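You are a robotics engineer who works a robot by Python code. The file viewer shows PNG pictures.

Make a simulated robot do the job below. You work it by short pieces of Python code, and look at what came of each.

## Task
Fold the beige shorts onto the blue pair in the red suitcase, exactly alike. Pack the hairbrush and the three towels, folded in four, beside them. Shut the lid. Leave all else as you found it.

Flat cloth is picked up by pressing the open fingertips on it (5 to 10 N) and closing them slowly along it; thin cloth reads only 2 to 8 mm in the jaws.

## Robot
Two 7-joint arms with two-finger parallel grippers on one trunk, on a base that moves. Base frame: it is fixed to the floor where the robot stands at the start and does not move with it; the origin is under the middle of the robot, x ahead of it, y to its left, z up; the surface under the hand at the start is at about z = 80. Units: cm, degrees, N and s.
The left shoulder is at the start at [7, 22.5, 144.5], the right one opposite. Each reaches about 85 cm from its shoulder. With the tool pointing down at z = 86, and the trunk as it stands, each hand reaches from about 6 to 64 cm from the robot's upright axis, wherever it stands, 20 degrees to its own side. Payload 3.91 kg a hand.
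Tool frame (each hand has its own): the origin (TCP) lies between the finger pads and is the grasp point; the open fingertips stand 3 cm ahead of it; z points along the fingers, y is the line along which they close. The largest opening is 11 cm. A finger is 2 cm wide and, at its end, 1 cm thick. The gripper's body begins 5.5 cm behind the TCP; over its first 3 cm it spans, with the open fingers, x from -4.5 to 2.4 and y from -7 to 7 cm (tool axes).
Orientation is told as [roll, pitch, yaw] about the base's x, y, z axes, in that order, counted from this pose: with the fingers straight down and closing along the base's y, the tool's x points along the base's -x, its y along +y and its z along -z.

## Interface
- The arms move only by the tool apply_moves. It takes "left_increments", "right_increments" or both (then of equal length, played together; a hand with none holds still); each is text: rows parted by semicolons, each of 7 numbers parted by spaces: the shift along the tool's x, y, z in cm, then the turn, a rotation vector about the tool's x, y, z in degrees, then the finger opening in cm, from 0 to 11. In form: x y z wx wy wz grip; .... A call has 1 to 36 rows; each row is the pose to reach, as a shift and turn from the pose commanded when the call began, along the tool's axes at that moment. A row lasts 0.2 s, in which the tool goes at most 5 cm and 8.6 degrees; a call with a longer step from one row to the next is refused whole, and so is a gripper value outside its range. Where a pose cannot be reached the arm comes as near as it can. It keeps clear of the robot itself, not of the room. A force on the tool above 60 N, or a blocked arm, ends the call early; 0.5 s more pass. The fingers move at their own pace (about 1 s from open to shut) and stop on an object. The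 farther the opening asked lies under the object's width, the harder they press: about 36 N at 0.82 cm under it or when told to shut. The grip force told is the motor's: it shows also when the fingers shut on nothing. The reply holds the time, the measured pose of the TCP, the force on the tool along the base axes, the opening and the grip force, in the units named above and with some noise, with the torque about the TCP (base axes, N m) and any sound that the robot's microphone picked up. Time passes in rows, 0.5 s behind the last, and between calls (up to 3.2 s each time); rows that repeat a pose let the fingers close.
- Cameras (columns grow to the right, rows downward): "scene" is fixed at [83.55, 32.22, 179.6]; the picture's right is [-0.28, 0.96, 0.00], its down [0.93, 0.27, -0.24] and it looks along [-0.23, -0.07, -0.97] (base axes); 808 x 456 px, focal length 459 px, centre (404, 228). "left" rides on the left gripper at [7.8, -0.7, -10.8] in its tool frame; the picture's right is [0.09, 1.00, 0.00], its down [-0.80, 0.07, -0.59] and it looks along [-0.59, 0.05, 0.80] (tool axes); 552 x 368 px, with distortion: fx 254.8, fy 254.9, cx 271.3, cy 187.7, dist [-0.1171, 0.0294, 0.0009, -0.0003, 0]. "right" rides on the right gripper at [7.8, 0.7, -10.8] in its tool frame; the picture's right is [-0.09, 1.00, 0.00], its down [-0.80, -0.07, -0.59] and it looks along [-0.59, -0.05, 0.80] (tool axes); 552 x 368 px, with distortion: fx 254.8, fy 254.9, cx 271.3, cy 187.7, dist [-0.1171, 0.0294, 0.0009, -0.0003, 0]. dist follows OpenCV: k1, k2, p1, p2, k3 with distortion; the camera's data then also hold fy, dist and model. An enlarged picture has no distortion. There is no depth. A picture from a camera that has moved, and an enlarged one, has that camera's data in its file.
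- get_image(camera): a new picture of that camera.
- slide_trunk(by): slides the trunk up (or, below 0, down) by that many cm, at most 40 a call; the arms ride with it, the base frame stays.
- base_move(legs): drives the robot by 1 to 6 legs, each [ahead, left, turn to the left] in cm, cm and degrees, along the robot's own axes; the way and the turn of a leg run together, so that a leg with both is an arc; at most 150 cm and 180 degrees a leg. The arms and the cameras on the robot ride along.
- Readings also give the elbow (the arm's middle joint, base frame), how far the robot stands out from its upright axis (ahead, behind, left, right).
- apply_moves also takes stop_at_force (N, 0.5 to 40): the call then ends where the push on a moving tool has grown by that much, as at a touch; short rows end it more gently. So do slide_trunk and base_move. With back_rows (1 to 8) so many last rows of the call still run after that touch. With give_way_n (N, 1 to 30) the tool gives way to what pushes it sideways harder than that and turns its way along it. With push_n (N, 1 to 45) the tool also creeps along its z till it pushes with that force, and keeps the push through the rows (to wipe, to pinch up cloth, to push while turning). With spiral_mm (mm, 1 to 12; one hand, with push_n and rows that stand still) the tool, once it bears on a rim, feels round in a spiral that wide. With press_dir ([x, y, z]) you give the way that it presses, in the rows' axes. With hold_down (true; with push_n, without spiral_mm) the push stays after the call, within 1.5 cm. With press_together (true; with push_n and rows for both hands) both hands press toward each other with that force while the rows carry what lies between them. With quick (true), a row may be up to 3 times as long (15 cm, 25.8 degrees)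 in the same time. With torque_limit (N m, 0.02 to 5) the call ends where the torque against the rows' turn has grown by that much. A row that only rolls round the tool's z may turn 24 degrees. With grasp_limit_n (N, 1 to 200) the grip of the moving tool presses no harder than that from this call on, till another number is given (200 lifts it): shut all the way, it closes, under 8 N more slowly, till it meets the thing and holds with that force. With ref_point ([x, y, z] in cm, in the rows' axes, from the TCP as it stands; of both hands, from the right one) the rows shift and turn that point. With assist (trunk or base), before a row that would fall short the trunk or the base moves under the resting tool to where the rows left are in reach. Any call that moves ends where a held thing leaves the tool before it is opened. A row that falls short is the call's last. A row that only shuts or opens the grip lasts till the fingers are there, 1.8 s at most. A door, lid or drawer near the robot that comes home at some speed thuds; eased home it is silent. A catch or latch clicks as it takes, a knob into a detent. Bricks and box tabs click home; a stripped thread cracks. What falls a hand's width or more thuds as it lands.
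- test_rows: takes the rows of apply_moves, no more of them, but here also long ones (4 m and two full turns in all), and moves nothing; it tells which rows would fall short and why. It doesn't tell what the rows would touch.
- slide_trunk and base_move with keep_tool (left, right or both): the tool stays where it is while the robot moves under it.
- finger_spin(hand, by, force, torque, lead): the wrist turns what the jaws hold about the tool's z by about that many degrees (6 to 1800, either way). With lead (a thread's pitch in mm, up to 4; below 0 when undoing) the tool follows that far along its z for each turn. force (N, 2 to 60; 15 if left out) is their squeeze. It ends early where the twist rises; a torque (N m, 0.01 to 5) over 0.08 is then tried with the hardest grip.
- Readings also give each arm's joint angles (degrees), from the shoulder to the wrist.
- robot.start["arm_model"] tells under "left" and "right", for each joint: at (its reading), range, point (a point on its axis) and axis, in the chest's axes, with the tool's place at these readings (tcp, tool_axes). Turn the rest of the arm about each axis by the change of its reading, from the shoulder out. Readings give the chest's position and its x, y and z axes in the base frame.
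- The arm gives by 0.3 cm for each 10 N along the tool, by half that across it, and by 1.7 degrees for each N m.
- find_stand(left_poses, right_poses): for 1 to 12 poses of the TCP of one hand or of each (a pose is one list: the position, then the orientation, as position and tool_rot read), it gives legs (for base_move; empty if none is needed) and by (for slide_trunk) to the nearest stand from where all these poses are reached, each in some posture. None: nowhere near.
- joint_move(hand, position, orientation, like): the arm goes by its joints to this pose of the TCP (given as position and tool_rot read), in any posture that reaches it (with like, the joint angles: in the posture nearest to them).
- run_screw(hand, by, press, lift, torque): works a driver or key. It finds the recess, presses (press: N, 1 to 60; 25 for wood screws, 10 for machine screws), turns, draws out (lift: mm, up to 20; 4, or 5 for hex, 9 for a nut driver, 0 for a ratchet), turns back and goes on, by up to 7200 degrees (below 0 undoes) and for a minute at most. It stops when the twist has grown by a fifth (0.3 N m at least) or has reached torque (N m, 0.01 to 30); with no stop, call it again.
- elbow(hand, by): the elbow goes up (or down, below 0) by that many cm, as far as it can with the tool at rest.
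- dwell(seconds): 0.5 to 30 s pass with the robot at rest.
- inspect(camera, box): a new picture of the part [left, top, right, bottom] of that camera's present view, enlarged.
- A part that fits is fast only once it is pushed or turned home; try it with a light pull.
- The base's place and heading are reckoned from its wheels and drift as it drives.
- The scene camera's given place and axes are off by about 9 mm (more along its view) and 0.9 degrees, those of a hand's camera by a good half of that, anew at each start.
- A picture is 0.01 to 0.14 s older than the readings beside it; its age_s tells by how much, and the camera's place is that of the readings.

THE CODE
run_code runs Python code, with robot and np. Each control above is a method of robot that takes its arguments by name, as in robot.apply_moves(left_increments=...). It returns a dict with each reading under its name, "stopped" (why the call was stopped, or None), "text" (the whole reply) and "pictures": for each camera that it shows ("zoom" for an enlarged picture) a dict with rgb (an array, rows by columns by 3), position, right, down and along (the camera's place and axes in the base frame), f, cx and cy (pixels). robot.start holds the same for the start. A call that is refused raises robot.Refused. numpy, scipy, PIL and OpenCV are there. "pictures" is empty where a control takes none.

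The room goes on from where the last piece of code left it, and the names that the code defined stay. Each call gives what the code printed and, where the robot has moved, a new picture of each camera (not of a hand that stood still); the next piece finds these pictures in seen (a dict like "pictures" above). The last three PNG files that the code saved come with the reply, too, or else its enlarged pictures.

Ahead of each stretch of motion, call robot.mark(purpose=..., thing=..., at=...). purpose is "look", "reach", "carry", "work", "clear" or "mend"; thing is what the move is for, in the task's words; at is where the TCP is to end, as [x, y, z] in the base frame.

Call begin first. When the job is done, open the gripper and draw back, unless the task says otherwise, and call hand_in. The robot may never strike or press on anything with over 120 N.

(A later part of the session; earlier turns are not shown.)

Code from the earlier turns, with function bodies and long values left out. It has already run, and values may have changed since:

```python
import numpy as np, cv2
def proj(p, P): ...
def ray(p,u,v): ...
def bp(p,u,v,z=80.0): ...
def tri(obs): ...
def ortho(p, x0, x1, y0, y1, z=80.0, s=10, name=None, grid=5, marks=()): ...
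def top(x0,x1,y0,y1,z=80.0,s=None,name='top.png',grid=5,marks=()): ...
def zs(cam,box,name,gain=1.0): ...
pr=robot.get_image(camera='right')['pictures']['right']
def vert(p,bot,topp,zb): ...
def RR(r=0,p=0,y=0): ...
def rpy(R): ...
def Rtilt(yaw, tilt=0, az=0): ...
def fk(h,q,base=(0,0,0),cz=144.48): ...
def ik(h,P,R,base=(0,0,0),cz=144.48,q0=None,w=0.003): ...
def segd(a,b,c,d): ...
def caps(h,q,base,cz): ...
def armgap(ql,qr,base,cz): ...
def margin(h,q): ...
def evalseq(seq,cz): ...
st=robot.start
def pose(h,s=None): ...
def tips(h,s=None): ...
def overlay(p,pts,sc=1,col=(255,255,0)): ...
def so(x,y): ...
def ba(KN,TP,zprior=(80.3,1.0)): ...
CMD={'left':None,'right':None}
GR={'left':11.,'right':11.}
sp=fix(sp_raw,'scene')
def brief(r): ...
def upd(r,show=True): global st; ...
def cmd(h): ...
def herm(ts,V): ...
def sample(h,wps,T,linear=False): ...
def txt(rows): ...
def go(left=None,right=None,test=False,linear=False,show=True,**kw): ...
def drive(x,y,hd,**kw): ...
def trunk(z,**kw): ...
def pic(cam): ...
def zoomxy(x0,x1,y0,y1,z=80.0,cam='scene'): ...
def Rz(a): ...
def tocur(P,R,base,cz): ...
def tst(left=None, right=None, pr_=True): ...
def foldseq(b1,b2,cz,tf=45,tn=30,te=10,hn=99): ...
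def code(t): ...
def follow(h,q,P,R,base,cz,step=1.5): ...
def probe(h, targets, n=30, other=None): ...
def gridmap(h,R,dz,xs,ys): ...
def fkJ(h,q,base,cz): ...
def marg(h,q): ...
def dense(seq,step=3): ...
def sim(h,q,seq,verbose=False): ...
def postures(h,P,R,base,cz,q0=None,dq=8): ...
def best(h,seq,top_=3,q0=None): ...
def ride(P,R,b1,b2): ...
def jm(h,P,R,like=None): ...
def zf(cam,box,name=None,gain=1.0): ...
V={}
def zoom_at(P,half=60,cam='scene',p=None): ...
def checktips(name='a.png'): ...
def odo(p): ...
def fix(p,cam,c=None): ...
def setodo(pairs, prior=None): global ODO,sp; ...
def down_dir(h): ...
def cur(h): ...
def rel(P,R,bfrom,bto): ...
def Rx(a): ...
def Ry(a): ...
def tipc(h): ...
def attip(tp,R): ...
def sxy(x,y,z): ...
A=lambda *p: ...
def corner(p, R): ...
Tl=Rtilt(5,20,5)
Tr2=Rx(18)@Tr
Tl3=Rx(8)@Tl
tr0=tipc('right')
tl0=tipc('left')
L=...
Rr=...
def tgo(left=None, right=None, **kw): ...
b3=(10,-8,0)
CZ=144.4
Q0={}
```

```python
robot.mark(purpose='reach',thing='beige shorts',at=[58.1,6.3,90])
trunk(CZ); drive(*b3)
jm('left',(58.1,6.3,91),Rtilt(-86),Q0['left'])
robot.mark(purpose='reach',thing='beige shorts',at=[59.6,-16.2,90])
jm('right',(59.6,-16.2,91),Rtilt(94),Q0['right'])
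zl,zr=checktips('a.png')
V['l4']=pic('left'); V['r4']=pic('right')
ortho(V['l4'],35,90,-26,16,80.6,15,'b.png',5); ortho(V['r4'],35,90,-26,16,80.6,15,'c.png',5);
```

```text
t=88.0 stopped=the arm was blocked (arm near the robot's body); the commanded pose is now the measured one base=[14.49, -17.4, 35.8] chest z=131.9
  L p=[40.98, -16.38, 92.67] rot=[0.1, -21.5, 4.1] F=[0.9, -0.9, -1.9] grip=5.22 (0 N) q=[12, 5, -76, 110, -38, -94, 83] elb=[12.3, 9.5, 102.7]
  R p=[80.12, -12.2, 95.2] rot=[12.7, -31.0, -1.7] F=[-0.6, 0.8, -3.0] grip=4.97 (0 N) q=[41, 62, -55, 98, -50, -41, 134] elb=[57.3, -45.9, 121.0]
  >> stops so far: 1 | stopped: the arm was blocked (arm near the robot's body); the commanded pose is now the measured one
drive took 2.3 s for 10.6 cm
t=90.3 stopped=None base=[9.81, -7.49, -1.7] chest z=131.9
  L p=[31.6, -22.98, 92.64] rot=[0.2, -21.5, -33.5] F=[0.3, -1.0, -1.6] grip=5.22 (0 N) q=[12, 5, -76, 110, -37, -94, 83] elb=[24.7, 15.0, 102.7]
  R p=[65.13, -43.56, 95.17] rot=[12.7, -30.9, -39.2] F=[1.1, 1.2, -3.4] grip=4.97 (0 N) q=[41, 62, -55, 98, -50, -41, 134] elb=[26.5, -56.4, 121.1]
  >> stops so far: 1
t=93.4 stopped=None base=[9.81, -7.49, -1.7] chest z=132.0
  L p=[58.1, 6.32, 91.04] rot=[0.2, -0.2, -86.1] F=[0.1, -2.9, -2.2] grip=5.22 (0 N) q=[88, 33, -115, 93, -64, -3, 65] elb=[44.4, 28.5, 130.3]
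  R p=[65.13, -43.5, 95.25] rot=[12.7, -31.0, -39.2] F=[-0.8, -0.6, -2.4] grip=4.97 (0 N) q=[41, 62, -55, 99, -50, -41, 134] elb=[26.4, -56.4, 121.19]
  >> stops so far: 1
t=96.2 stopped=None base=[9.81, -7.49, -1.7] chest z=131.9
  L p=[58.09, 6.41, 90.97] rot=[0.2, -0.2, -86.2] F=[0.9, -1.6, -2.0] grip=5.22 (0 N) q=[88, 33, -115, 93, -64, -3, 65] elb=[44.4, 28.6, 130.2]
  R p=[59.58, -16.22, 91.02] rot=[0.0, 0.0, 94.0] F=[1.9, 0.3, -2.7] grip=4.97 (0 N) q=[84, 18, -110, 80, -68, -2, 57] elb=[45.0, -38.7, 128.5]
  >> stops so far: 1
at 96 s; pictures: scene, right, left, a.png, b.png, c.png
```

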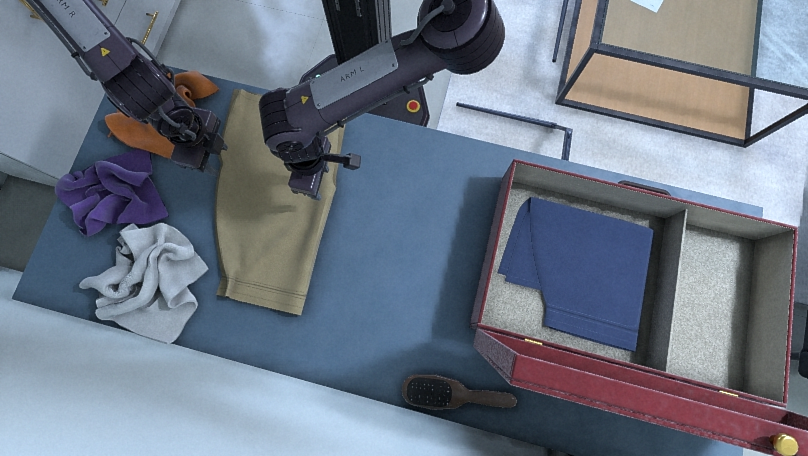

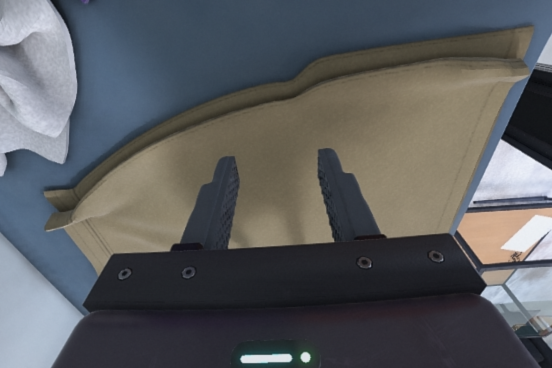

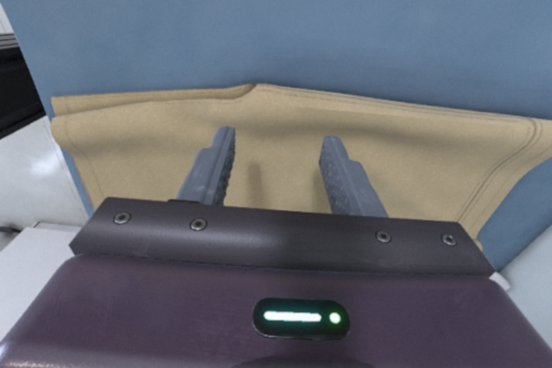

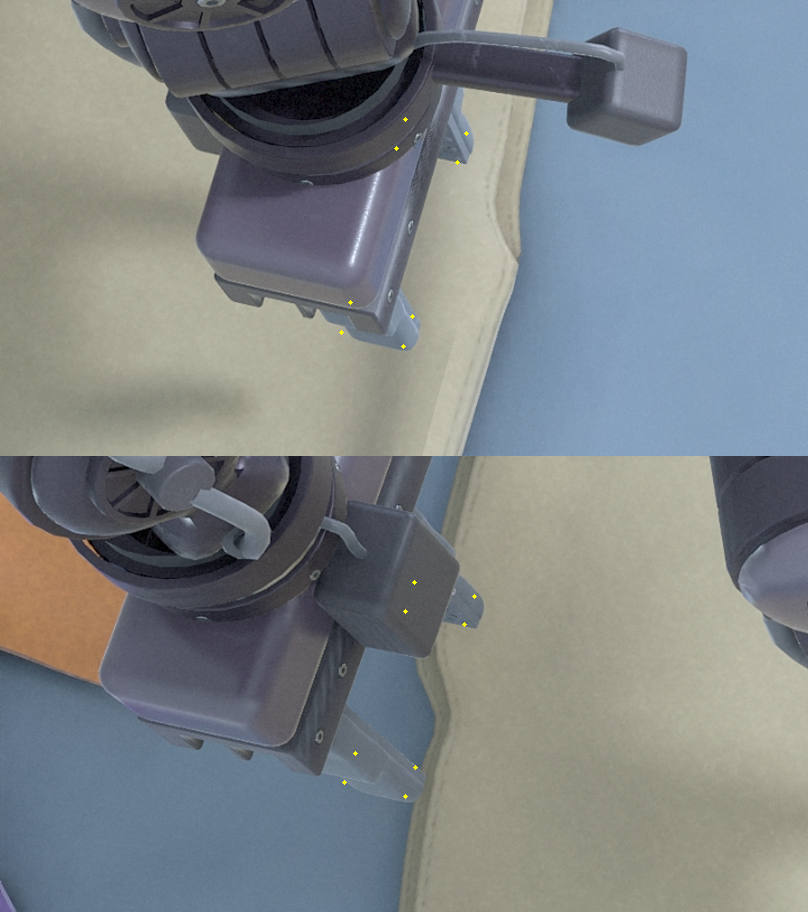

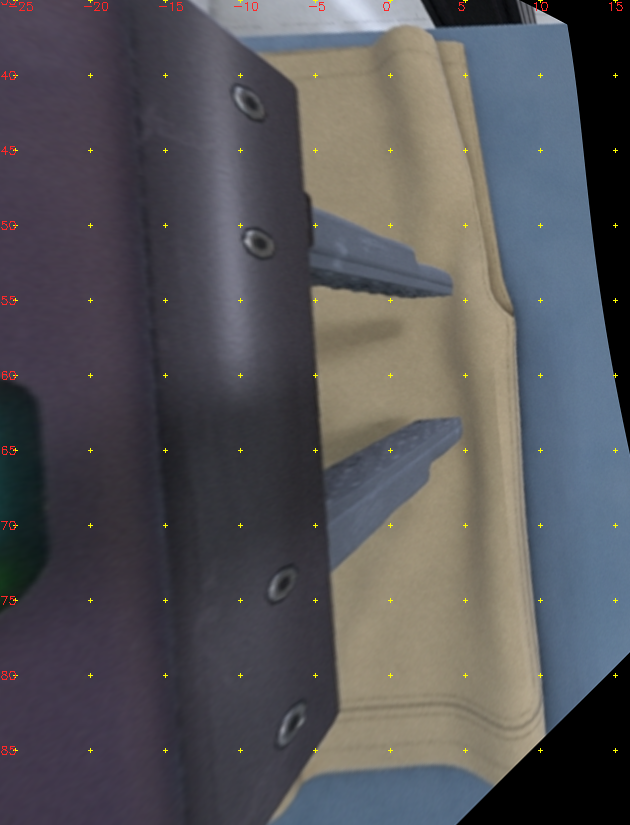

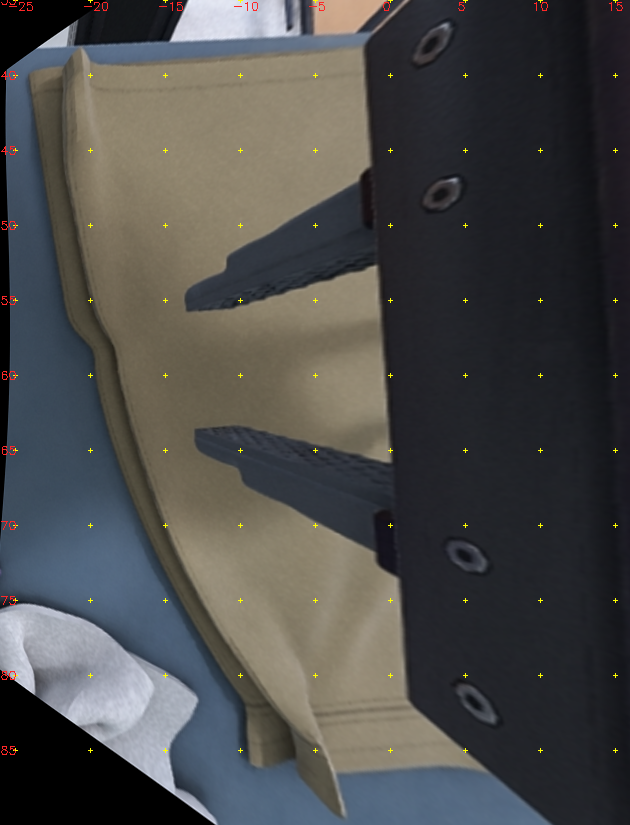

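```python
def ok():
    if st['stopped'] is not None or 'out of reach' in st['text'] or 'cut short' in st['text']: raise RuntimeError('stopped: %s'%st['stopped'])
def pinch(hands,steps,push=7,wait=6,**kw):
    a={}
    for h in hands:
        g=[GR[h]]*wait+list(steps); a[h+'_increments']=txt([[0,0,0,0,0,0,v] for v in g])
    r=robot.apply_moves(**a,push_n=push,press_dir=down_dir(hands[0]),**kw)
    for h in hands: CMD[h]=None; GR[h]=steps[-1]
    return upd(r)
robot.mark(purpose='reach',thing='beige shorts',at=[58.1,6.0,83.5])
tgo([(1.4,(58.1,6.0,84.5),Rtilt(-86),5.6)],[(1.4,(59.6,-16.5,84.5),Rtilt(94),5.6)],show=False); ok()
robot.mark(purpose='work',thing='beige shorts',at=[58.1,6.0,83.5])
pinch(['left','right'],[4.6,3.6,2.6,1.7,0],grasp_limit_n=20)
zf('left',[140,40,420,220],'a.png',1.3); zf('right',[140,60,420,240],'b.png',1.3);
```

```text
t=105.0 stopped=None base=[9.81, -7.49, -1.7] chest z=131.9
  L p=[58.07, 5.86, 83.5] rot=[0.3, -0.1, -86.2] F=[0.5, -1.1, 7.1] grip=0.68 (27 N) q=[79, 28, -117, 82, -57, -6, 61] elb=[44.9, 26.1, 125.8]
  R p=[59.72, -16.28, 83.61] rot=[-0.4, 0.0, 94.2] F=[2.7, -0.3, 7.7] grip=1.19 (19 N) q=[76, 14, -113, 70, -61, -4, 51] elb=[44.7, -36.6, 124.2]
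  >> left joints allow a turn about the tool's z of: [250.0, -130.0] | right joints allow a turn about the tool's z of: [140.0, -240.0] | stops so far: 1
at 105 s; pictures: scene, right, left, a.png, b.png
```

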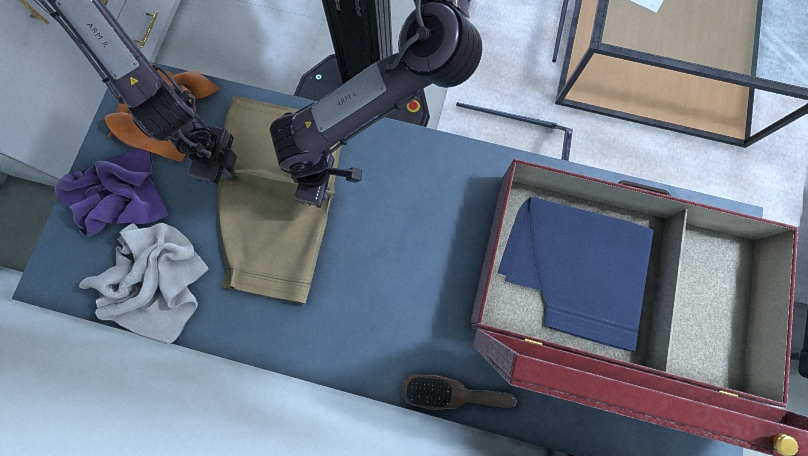

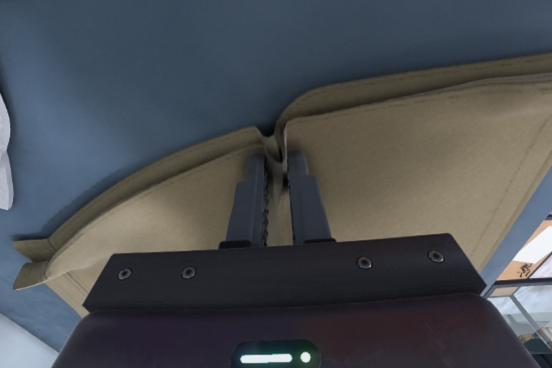

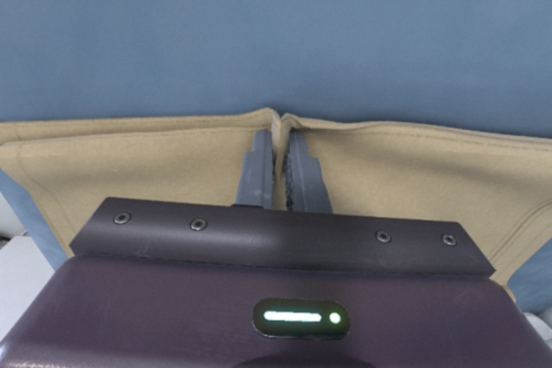

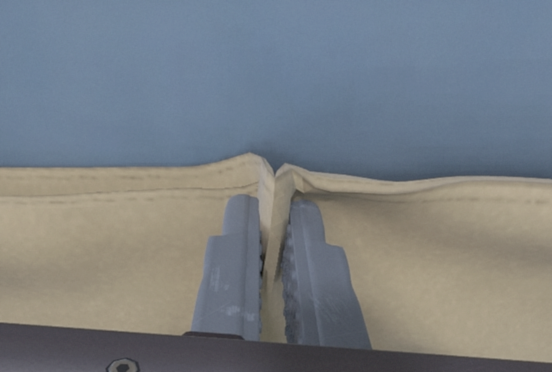

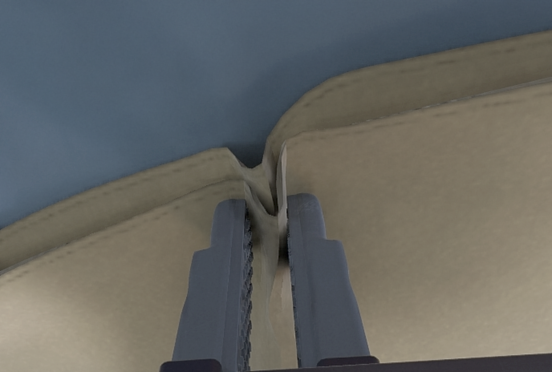

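```python
robot.mark(purpose='carry',thing='beige shorts',at=[58.1,6.0,96])
trunk(CZ); ok()
```

```text
t=107.1 stopped=None base=[9.81, -7.49, -1.7] chest z=144.4
  L p=[58.17, 5.97, 95.62] rot=[0.0, 0.0, -86.1] F=[0.3, -1.7, -1.1] grip=0.68 (27 N) q=[78, 28, -117, 82, -57, -6, 61] elb=[44.8, 26.1, 138.1]
  R p=[59.68, -16.41, 95.55] rot=[0.1, -0.2, 93.9] F=[3.5, 0.3, -2.8] grip=0.83 (20 N) q=[76, 14, -113, 69, -60, -4, 51] elb=[44.6, -36.7, 136.4]
  >> stops so far: 1
at 107 s; pictures: scene, right, left
```

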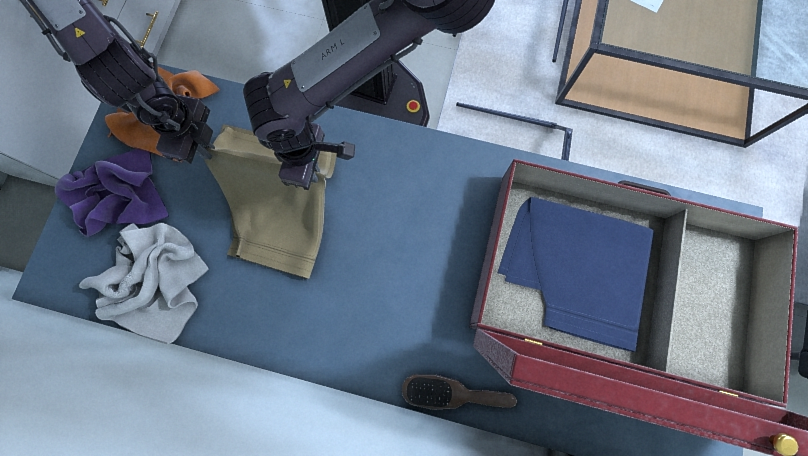

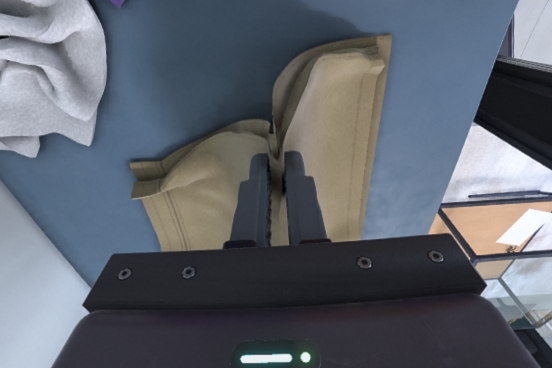

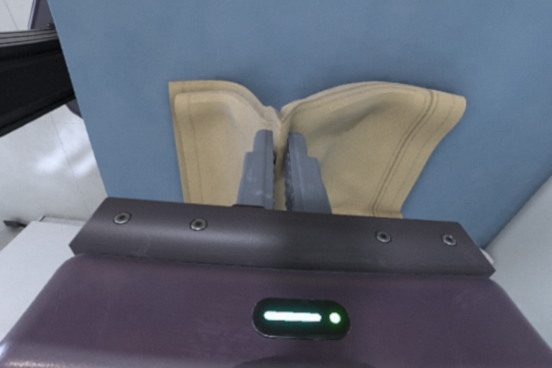

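```python
robot.mark(purpose='carry',thing='beige shorts',at=[59,6,123])
RL=Rtilt(-88.3,25,1.7); RRt=Rtilt(91.7,25,1.7)
L=[(1.6,attip((59.5,6,106),Rtilt(-87,10,2)),Rtilt(-87,10,2),0),(3.2,attip((60,6,120),RL),RL,0)]
Rr=[(1.6,attip((60.7,-16.45,106),Rtilt(93,10,2)),Rtilt(93,10,2),0),(3.2,attip((60.7,-16.45,120),RRt),RRt,0)]
tgo(L,Rr); ok()
zf('left',[140,0,420,220],'a.png',1.3); zf('right',[140,0,420,220],'b.png',1.3);
```

```text
t=111.1 stopped=None base=[9.81, -7.49, -1.7] chest z=144.4
  L p=[58.69, 5.97, 122.77] rot=[24.8, 0.2, -88.3] F=[0.9, -3.1, -3.6] grip=0.68 (26 N) q=[115, 41, -112, 122, -73, -12, 82] elb=[40.2, 32.4, 153.8]
  R p=[59.36, -16.42, 122.76] rot=[-24.9, 0.2, 91.7] F=[0.1, -0.6, -4.6] grip=0.83 (20 N) q=[112, 28, -109, 114, -71, -10, 81] elb=[41.4, -43.6, 154.2]
  >> left joints allow a turn about the tool's z of: [260.0, -90.0] | right joints allow a turn about the tool's z of: [90.0, -270.0] | stops so far: 1
at 112 s; pictures: scene, right, left, a.png, b.png
```

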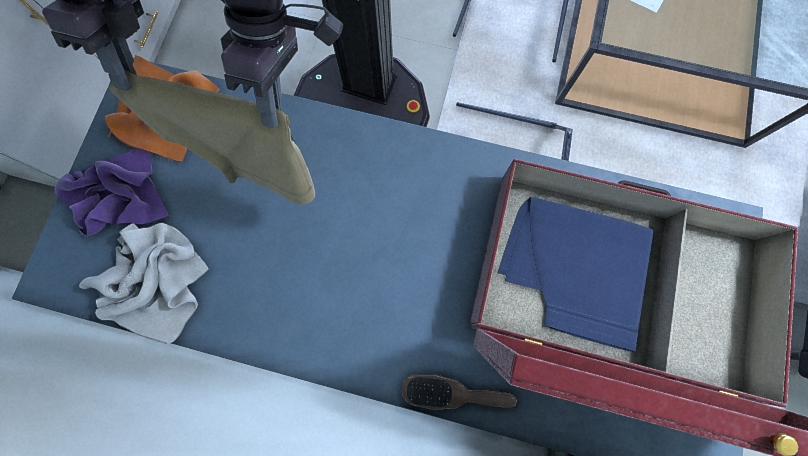

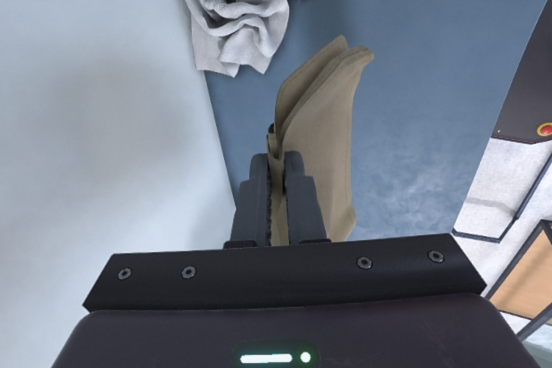

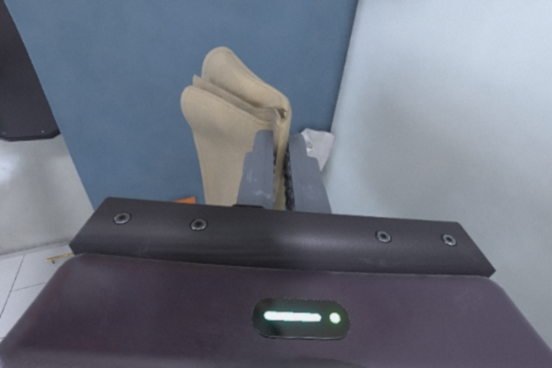

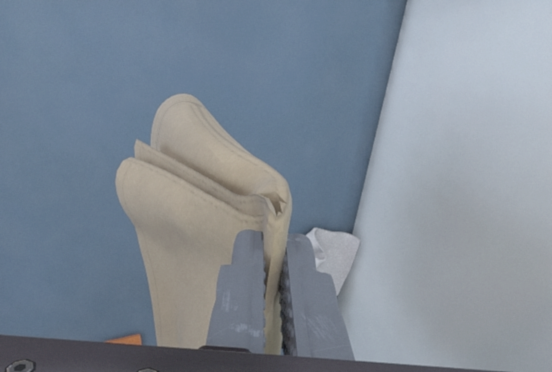

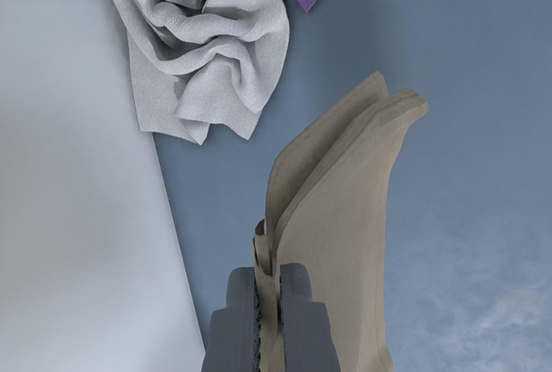

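```python
robot.mark(purpose='carry',thing='beige shorts',at=[58.7,72,123])
b=st['robot x, y, heading']; drive(b[0],b[1]+66,b[2])
```

```text
drive took 8.3 s for 66.0 cm
t=119.4 stopped=stopped in leg 1: the robot was blocked (the scanner: something stands in the base's way); the commanded pose is now the measured one base=[9.89, 12.19, -1.4] chest z=144.8
  L p=[57.8, 25.48, 122.83] rot=[25.0, 0.1, -87.7] F=[1.9, -1.7, -2.7] grip=0.68 (27 N) q=[115, 50, -114, 125, -70, -14, 77] elb=[37.5, 55.8, 152.4]
  R p=[58.46, 3.85, 122.87] rot=[-25.0, 0.1, 92.0] F=[1.4, 1.8, -1.7] grip=0.83 (20 N) q=[112, 20, -108, 111, -74, -10, 86] elb=[43.3, -19.5, 154.6]
  >> stops so far: 2 | stopped in leg 1: the robot was blocked (the scanner: something stands in the base's way); the commanded pose is now the measured one
at 120 s; pictures: scene, right, left
```

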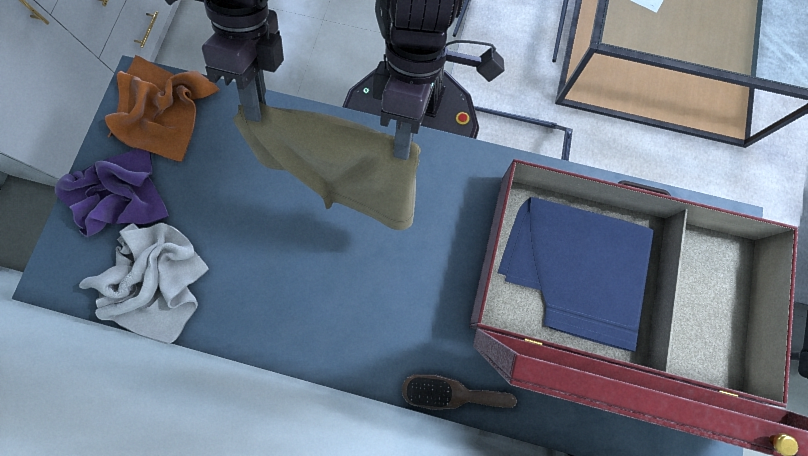

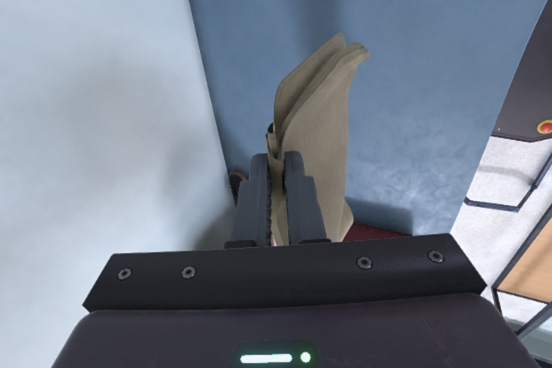

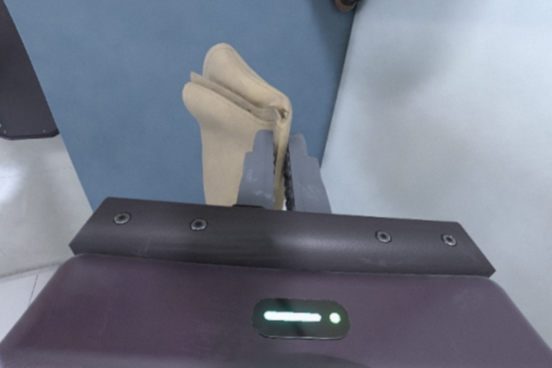

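```python
print(st['text'])
z=zf('scene',[320,20,600,178]); ortho(z,-45,20,-30,90,22,8,'a.png',10)
zr=zf('right',[440,90,552,330],'b.png',1.2); zl=zf('left',[0,20,130,260],'c.png',1.2)
```

```text
time: 119.4
left_position: [57.8, 25.48, 122.83]
left_tool_rot: [25.0, 0.1, -87.7]
left_ft_force: [1.9, -1.7, -2.7]
left_torque: [0.03, 0.58, 0.42]
left_grip_width: 0.68
left_grip_force: 26.8
left_joint angles: [114.6, 49.6, -113.6, 125.0, -70.3, -13.8, 77.1]
left_elbow: [37.5, 55.8, 152.4]
right_position: [58.46, 3.85, 122.87]
right_tool_rot: [-25.0, 0.1, 92.0]
right_ft_force: [1.4, 1.8, -1.7]
right_torque: [-0.22, 0.37, 0.08]
right_grip_width: 0.83
right_grip_force: 19.6
right_joint angles: [111.7, 19.9, -107.5, 111.1, -73.7, -9.8, 86.4]
right_elbow: [43.3, -19.5, 154.6]
trunk travel left (down, up): [-94.0, 0.0]
robot x, y, heading: [9.89, 12.19, -1.4]
stands out: [52.0, 26.0, 47.0, 42.0]
chest position: [10.55, 8.1, 144.79]
chest axes: [[0.9997, -0.0259, -0.0042], [0.026, 0.9992, 0.0292], [0.0035, -0.0293, 0.9996]]
stops so far: 2
stopped in leg 1: the robot was blocked (the scanner: something stands in the base's way); the commanded pose is now the measured one
at 121 s; pictures: a.png, b.png, c.png
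```

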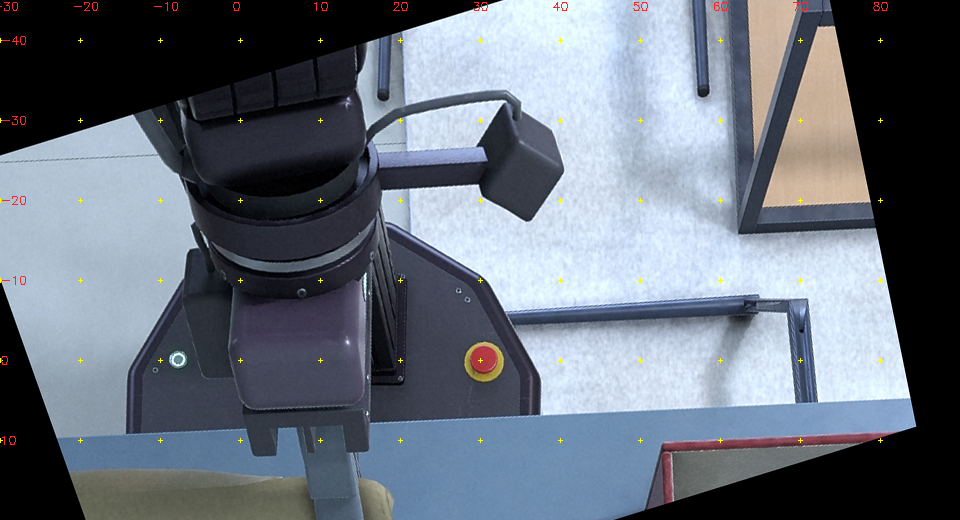

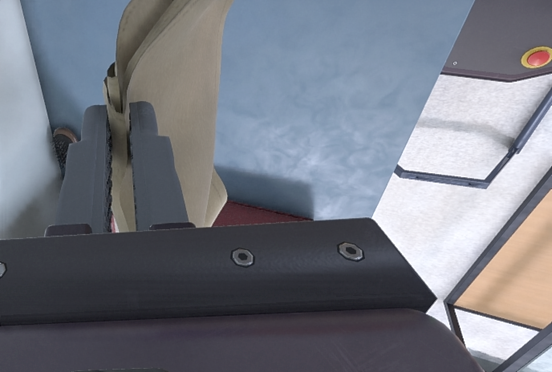

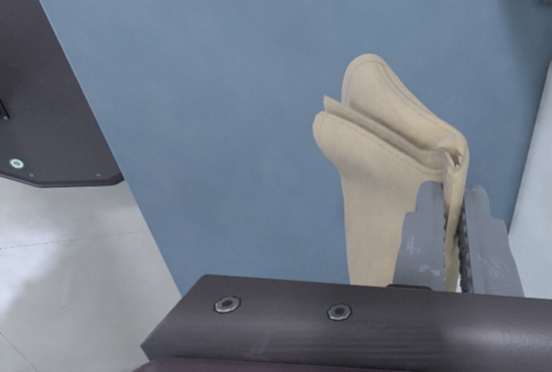

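```python
print('rear rod end',bp(sp,457,104,2).round(1),'front rod end',bp(fix(pr,'right'),367,3,2).round(1),'second rod end',bp(fix(pr,'right'),375,44,1).round(1))
print('white thing',[bp(fix(pr,'right'),u,v,z).round(0) for u,v in((275,50),(205,80),(303,70)) for z in (0,45)])
print('strut top',tri([(zr,487,183),(sp,569,130)]),'strut foot',tri([(zr,517,150),(sp,555,127)]))
def lean(yaw,fwd,side):
    # yaw first, then lean sideways (fingers toward +y) about x, then forward about y
    return Rz(1.7)@Ry(-fwd)@Rx(side)@Rz(-1.7)@Rtilt(yaw)
def layseq(h,base,cz2,f1,s1,s2):
    yaw=-88.3 if h=='left' else 91.7; y=76.1 if h=='left' else 53.6; dx=0 if h=='left' else 0.7
    def e(x,z,f,s,cz): R=lean(yaw,f,s); return (attip((x+dx,y,z),R),R,base,cz)
    b=tuple(st['robot x, y, heading']); P,R=ride(*cmd(h),b,base)
    return [(P,R,base,144.4),e(72.8,108+144.4-cz2,f1,s1,144.4),e(72.8,108,f1,s1,cz2),e(65.5,100.6,f1*0.8,s1*0.9,cz2),e(55.5,93.3,f1*0.45,(s1+s2)/2,cz2),e(47.8,84.5,8,s2,cz2),e(50,100,8,s2,cz2)]
for hd in (20,30,40):
  for cz2,f1,s1,s2 in ((131,45,20,15),(126,45,20,15),(131,50,15,10)):
    base=(8.5,9.5,hd); out=[]; Q={}
    for h in ('left','right'):
        w,Q[h]=sim(h,st[h+'_joint angles'],layseq(h,base,cz2,f1,s1,s2)); out.append(w)
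    print(hd,cz2,f1,s1,s2,out)
```

```text
rear rod end [-15.9  26.2   2. ] front rod end [28.2 30.   2. ] second rod end [42.9 34.9  1. ]
white thing [array([43., -6.,  0.]), array([37., -6., 45.]), array([ 51., -36.,   0.]), array([ 42., -24.,  45.]), array([51.,  6.,  0.]), array([42.,  1., 45.])]
strut top (array([-9.60546447, 70.72563898, 17.86203769]), [np.float64(0.31729141913593706), np.float64(0.31729141913593595)]) strut foot (array([-21.15639104,  69.38408615,  -2.22178599]), [np.float64(0.7876286248780167), np.float64(0.7876286248779942)])
20 131 45 20 15 [(10.2, 'j3', '36/39'), (-11.6, 'reach', '12/37')]
20 126 45 20 15 [(11.1, 'j5', '0/41'), (-13.9, 'reach', '12/39')]
20 131 50 15 10 [(8.5, 'j3', '38/39'), (-22.8, 'reach', '13/37')]
30 131 45 20 15 [(-13.2, 'reach', '14/38'), (-11.1, 'reach', '27/35')]
30 126 45 20 15 [(-1.9, 'j4', '14/40'), (-3.1, 'torso', '30/37')]
30 131 50 15 10 [(0.3, 'j4', '14/38'), (-13.6, 'reach', '28/35')]
40 131 45 20 15 [(-65.3, 'reach', '14/39'), (12.5, 'torso', '27/34')]
40 126 45 20 15 [(-21.3, 'reach', '14/41'), (9.8, 'j5', '35/36')]
40 131 50 15 10 [(-65.6, 'reach', '14/39'), (5.0, 'torso', '27/34')]
at 121 s; pictures: none, as the robot has not moved
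```

```python
def layseq(h,base,cz2,f1,s1,s2,zf_=86):
    yaw=-88.3 if h=='left' else 91.7; y=76.1 if h=='left' else 53.6; dx=0 if h=='left' else 0.7
    def e(x,z,f,s,cz): R=lean(yaw,f,s); return (attip((x+dx,y,z),R),R,base,cz)
    b=(st['chest position'][0]-0.55,st['chest position'][1]-0.12,st['robot x, y, heading'][2]); P,R=ride(*cmd(h),b,base)
    return [(P,R,base,144.4),e(72.8,108+144.4-cz2,f1,s1,144.4),e(72.8,108,f1,s1,cz2),e(65.5,100.6,f1*0.85,s1,cz2),e(55.5,93.5,f1*0.5,(s1+s2)/2,cz2),e(48,zf_,10,s2,cz2)]
def reachd(h,seq):
    out=[]
    for P,R,b,cz in seq[2:]:
        sh=Rz(b[2])@[7.2,22.5 if h=='left' else -22.5,0]+[b[0],b[1],cz]; out.append(np.linalg.norm(P-19*R[:,2]-sh))
    return np.array(out)
res=[]
for bx,by in ((8,13),(11,9.8),(14,7.6),(17.5,5.8)):
  for hd in range(15,50,3):
    for cz2 in (131,128,125):
        base=(bx,by-3.3,hd)
        dl=reachd('left',layseq('left',base,cz2,55,20,15)); dr=reachd('right',layseq('right',base,cz2,40,25,20))
        res.append((max(dl.max(),dr.max()),bx,by,hd,cz2,dl.round(1),dr.round(1)))
res.sort(key=lambda r:r[0])
for r in res[:14]:
    base=(r[1],r[2]-3.3,r[3])
    print(r[1:],sim('left',st['left_joint angles'],layseq('left',base,r[4],55,20,15))[0],sim('right',st['right_joint angles'],layseq('right',base,r[4],40,25,20))[0])
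```

```text
(17.5, 5.8, 33, 125, array([62.2, 59.1, 57.4, 58.8]), array([61.8, 60.2, 60.3, 62.1])) (9.7, 'j3', '33/34') (-11.3, 'reach', '26/30')
(8, 13, 27, 125, array([62.8, 59.1, 56.8, 57.8]), array([62.6, 60.1, 59. , 59.9])) (11.9, 'j5', '0/34') (1.7, 'torso', '30/31')
(14, 7.6, 30, 125, array([62.5, 59.2, 57.3, 58.5]), array([62.9, 61. , 60.6, 62.1])) (10.4, 'j3', '33/34') (-11.0, 'reach', '27/31')
(17.5, 5.8, 33, 128, array([62.5, 59.7, 58.2, 59.8]), array([61.9, 60.7, 61. , 63. ])) (8.7, 'j3', '32/33') (-11.5, 'reach', '26/29')
(14, 7.6, 30, 128, array([62.8, 59.8, 58.1, 59.5]), array([63. , 61.4, 61.3, 63. ])) (9.5, 'j3', '32/33') (-11.3, 'reach', '27/30')
(17.5, 5.8, 30, 125, array([61.1, 58.1, 56.5, 57.9]), array([62.9, 61.4, 61.4, 63.1])) (9.8, 'j3', '33/34') (-12.5, 'reach', '11/31')
(8, 13, 27, 128, array([63.2, 59.7, 57.5, 58.8]), array([62.8, 60.6, 59.7, 60.9])) (11.5, 'j3', '32/33') (-1.0, 'torso', '29/30')
(17.5, 5.8, 36, 125, array([63.3, 60.1, 58.4, 59.7]), array([60.6, 59.1, 59.2, 61. ])) (9.4, 'j3', '33/34') (-11.6, 'reach', '29/30')
(11, 9.8, 30, 125, array([63.4, 59.9, 57.8, 58.9]), array([62.5, 60.2, 59.6, 60.8])) (11.2, 'j3', '33/34') (-10.2, 'reach', '30/31')
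(14, 7.6, 33, 125, array([63.6, 60.2, 58.3, 59.5]), array([61.7, 59.8, 59.5, 61. ])) (10.3, 'j3', '33/34') (-11.2, 'reach', '29/30')
(17.5, 5.8, 36, 128, array([63.6, 60.7, 59.2, 60.7]), array([60.7, 59.5, 59.9, 62. ])) (8.5, 'j3', '32/33') (-11.3, 'reach', '28/29')
(8, 13, 27, 131, array([63.6, 60.5, 58.4, 59.9]), array([63.1, 61.2, 60.6, 62.1])) (10.6, 'j3', '31/32') (-4.6, 'torso', '28/29')
(11, 9.8, 27, 125, array([62.3, 58.8, 56.8, 57.9]), array([63.7, 61.4, 60.7, 61.8])) (11.3, 'j3', '33/34') (-14.7, 'reach', '11/31')
(11, 9.8, 30, 128, array([63.7, 60.5, 58.5, 59.9]), array([62.6, 60.7, 60.3, 61.8])) (10.3, 'j3', '32/33') (-11.2, 'reach', '28/29')
at 121 s; pictures: none, as the robot has not moved
```

```python
def tst2(Ls,Rs_):
    # chest-relative test: 'base' in the sequences is the chest's ground point
    c=st['chest position']; b=st['robot x, y, heading']; off=np.array([c[0]-0.55-b[0],c[1]-0.12-b[1],0])
    f=lambda S:[(tocur(*e)[0]+off,tocur(*e)[1]) for e in S] if S else None
    return tst(f(Ls),f(Rs_))
for (bx,by),hd,cz2,fl,fr in (((8,13),27,126,(55,20,15),(40,25,20)),((8,13),30,126,(58,22,15),(40,22,18)),((8,13),33,126,(62,25,15),(40,20,15)),((7.5,14),30,128,(58,22,15),(40,22,15)),((11,9.8),33,125,(60,22,15),(40,25,20))):
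    base=(bx,by-3.3,hd); Ls=layseq('left',base,cz2,*fl); Rs_=layseq('right',base,cz2,*fr)
    print(bx,by,hd,cz2,reachd('left',Ls).round(1),reachd('right',Rs_).round(1)); tst2(Ls[1:],Rs_[1:])
base=(8,9.7,30); sim('right',st['right_joint angles'],layseq('right',base,126,40,22,18),True); sim('left',st['left_joint angles'],layseq('left',base,126,58,22,15),True);
```

```text
8 13 27 126 [62.9 59.3 57.  58.1] [62.7 60.2 59.2 60.2]
every row is in reach
8 13 30 126 [63.5 59.9 57.6 59.1] [62.1 59.7 58.7 59.7]
every row is in reach
8 13 33 126 [64.  60.3 58.1 60.1] [61.4 59.  58.3 59.5]
every row is in reach
7.5 14 30 128 [63.6 60.1 57.9 59.5] [61.7 59.5 58.9 60.5]
every row is in reach
11 9.8 33 125 [63.7 60.2 58.2 59.9] [61.2 59.1 58.5 59.7]
every row is in reach
     [ 51.5  31.4 122.9] [ 111.   20. -107.  110.  -73.  -10.   86.] 11 j5 elb [ 53.  -0. 154.]
     [ 71.7  52.4 128.5] [ 100.  -13. -113.   31.  -53.   -5.   70.] 10 j2 elb [ 46.  15. 149.]
     [ 71.7  52.4 110.1] [ 100.  -13. -113.   31.  -53.   -5.   70.] 10 j2 elb [ 46.  15. 130.]
     [ 64.7  52.4 102.9] [  96.   -9. -110.   47.  -54.  -12.   80.] 14 j2 elb [ 47.  14. 128.]
     [55.3 52.5 96.1] [  90.  -12. -105.   50.  -58.  -10.   87.] 11 j2 elb [ 46.  15. 125.]
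     [48.2 52.7 88.8] [  81.  -17. -106.   45.  -57.   -7.   89.] 4 torso elb [ 44.  17. 121.]
     [ 39.7  49.5 122.8] [ 116.   49. -114.  124.  -72.  -13.   77.] 12 j5 elb [  9.  61. 153.]
     [ 70.5  74.9 127.9] [  95.   20. -121.   37.  -19.   -0.   17.] 26 j3 elb [ 23.  54. 146.]
     [ 70.5  74.9 109.5] [  95.   20. -121.   37.  -19.   -0.   17.] 26 j3 elb [ 23.  54. 128.]
     [ 63.4  74.9 102.4] [  97.   31. -124.   56.  -22.   -6.   16.] 23 j3 elb [ 19.  58. 128.]
     [54.1 75.1 96. ] [ 100.   35. -130.   62.  -36.    1.   12.] 17 j3 elb [ 17.  59. 129.]
     [47.5 75.3 88.9] [  95.   29. -136.   53.  -46.   12.    7.] 11 j3 elb [ 19.  58. 127.]
at 121 s; pictures: scene
```

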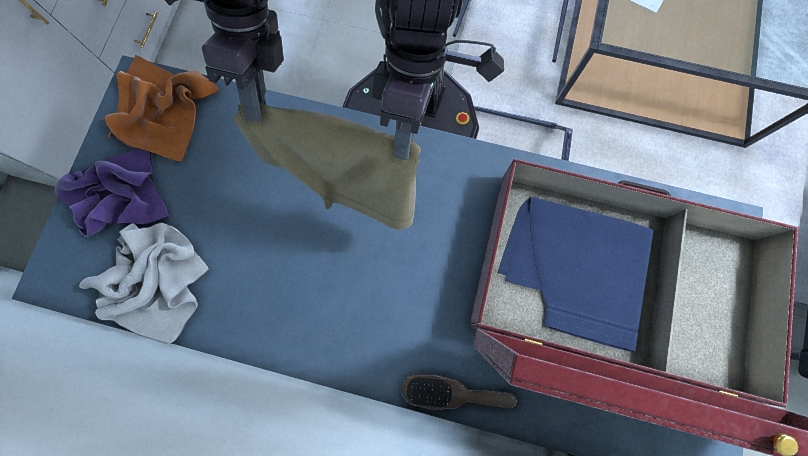

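```python
robot.mark(purpose='carry',thing='beige shorts',at=[42,49,123])
drive(7.5,12.8,30); print(st['chest position'],st['chest axes'])
```

```text
drive took 3.9 s for 2.5 cm
t=123.3 stopped=None base=[7.57, 13.36, 30.5] chest z=144.7
  L p=[40.78, 49.4, 123.0] rot=[25.3, 0.0, -55.7] F=[1.0, -2.8, -2.7] grip=0.65 (26 N) q=[114, 46, -113, 122, -71, -13, 78] elb=[9.7, 63.8, 152.7]
  R p=[52.62, 31.19, 123.07] rot=[-25.2, 0.2, 123.8] F=[1.2, 1.7, -3.5] grip=0.83 (20 N) q=[111, 22, -108, 111, -72, -10, 84] elb=[52.9, 2.2, 154.3]
  >> stops so far: 2
[8.11, 10.2, 144.69] [[0.8634, 0.5046, 0.0061], [-0.5046, 0.8632, 0.0185], [0.0041, -0.019, 0.9998]]
at 124 s; pictures: scene, right, left
```

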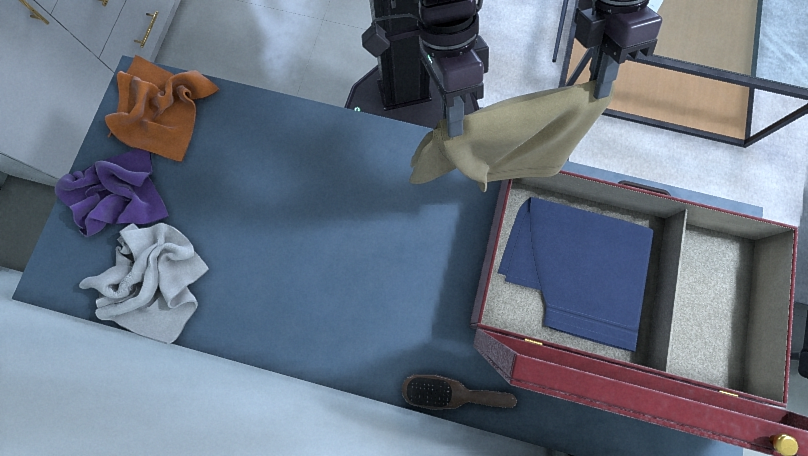

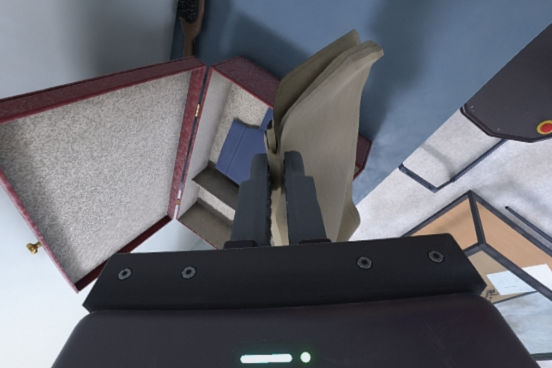

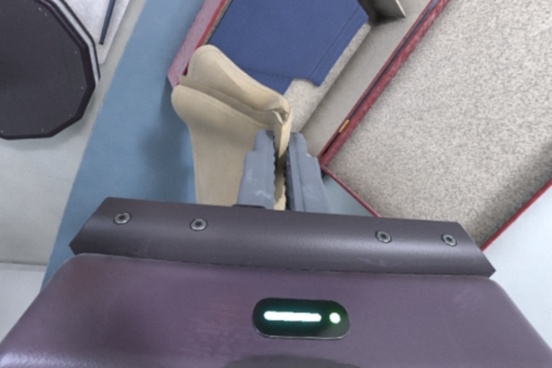

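```python
zl,zr=checktips('a.png'); print(proj(zl,tips('left')).round(0).tolist(),proj(zr,tips('right')).round(0).tolist())
V['r5']=pic('right'); V['l5']=pic('left')
V['case_r']=zf('right',[0,40,290,300],'b.png',1.3); V['case_l']=zf('left',[160,0,430,190],'c.png',1.2); V['knob_r']=zf('right',[10,225,70,270])
```

```text
[[357.0, 236.0], [443.0, 211.0], [418.0, 186.0], [333.0, 210.0], [373.0, 253.0], [459.0, 228.0], [485.0, 254.0], [397.0, 279.0]] [[462.0, 231.0], [371.0, 256.0], [387.0, 286.0], [478.0, 260.0], [448.0, 207.0], [358.0, 231.0], [343.0, 203.0], [432.0, 178.0]]
at 127 s; pictures: a.png, b.png, c.png
```

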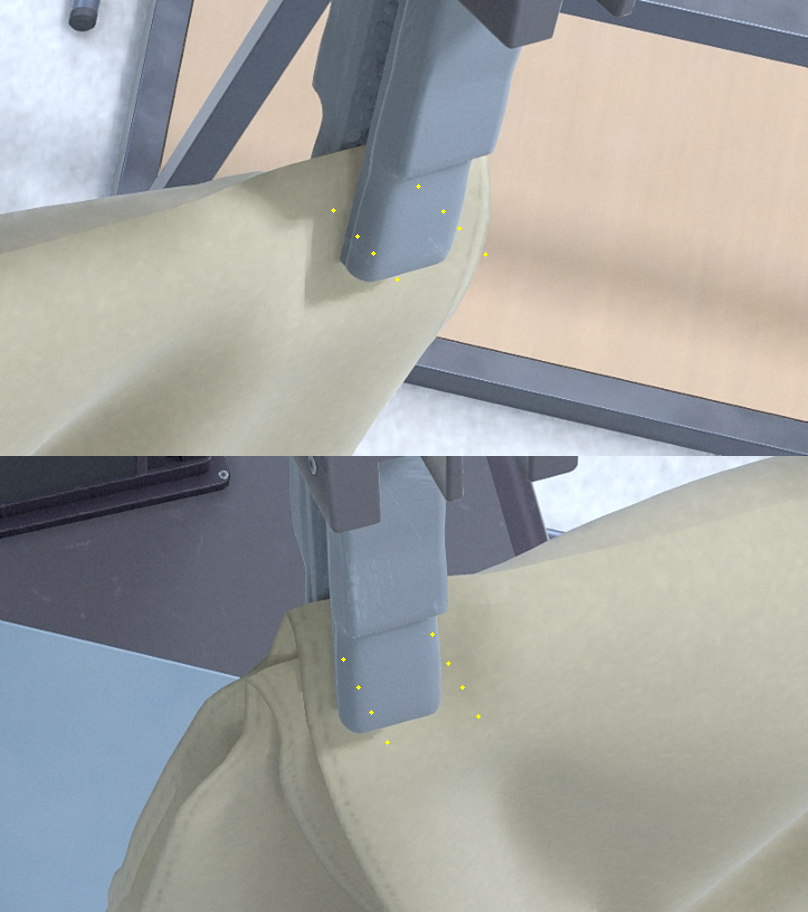

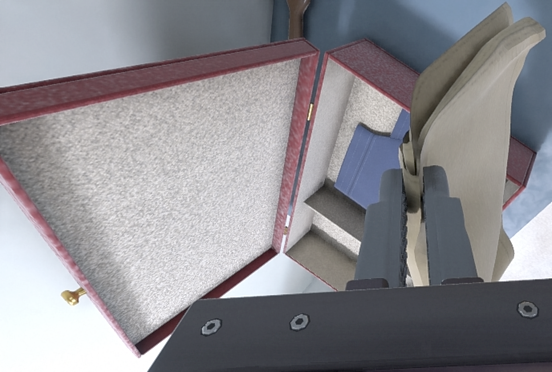

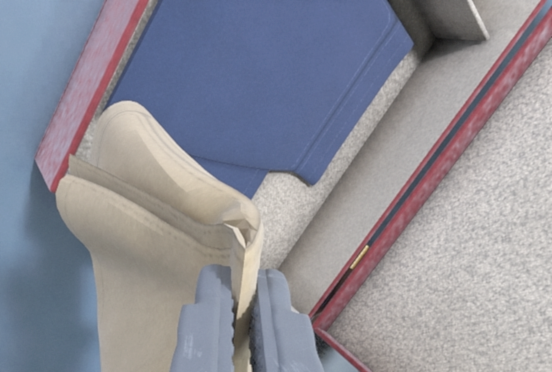

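```python
a=tips('left').mean(0); c=tips('right').mean(0)
setodo([(a[:2]+[0.3,-0.71],a),(c[:2]+[0.1,-0.8],c)])
cr,cl=V['case_r'],V['case_l']
S=lambda u,v:(sp,u,v)
zb=zf('scene',[490,185,660,355])
for n,o in dict(waist_outer=[(zb,325,377),(cl,312,186),(cr,359,123)],waist_centre=[(zb,568,437),(cl,413,45),(cr,334,184)],hem2=[(zb,216,260),(cl,240,222)],
   hinge1=[S(533.7,341),(cl,358,257),(cr,311,112)],rim_far_right=[S(476,324.5),(cr,326,53),(cl,312,316)],rim_far_left=[S(787.5,405.5),(cr,284,252)],rim_near_right=[S(513,160),(cl,53,192)],
   knob=[S(786.5,444.5),(cr,67,297)],divider_top=[(cl,488,39),(cr,303,200)]).items():
    X,e=tri(o); print(n,X.round(1),np.round(e,2))
print('lid corner',bp(cr,138,354,126).round(1))
ortho(cl,40,80,42,86,82.8,20,'a.png',2); top(40,80,42,86,82.8,20,'b.png',2);
```

```text
ODO [-0.02  1.2   0.95]
waist_outer [71.7 61.2 80.6] [0.61 0.37 0.3 ]
waist_centre [71.  80.1 81.3] [0.78 0.19 0.61]
hem2 [65.4 51.4 81.1] [0.21 0.21]
hinge1 [76.3 57.1 91.1] [0.27 0.21 0.07]
rim_far_right [76.8 46.9 90.4] [0.63 0.18 0.76]
rim_far_left [ 73.6 105.3  89.7] [0.34 0.34]
rim_near_right [42.1 44.6 91.1] [0.08 0.08]
knob [ 81.5  75.6 127.7] [0.23 0.23]
divider_top [74.6 83.8 87.2] [0.07 0.07]
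lid corner [ 76.8  97.8 126. ]
at 127 s; pictures: a.png, b.png
```

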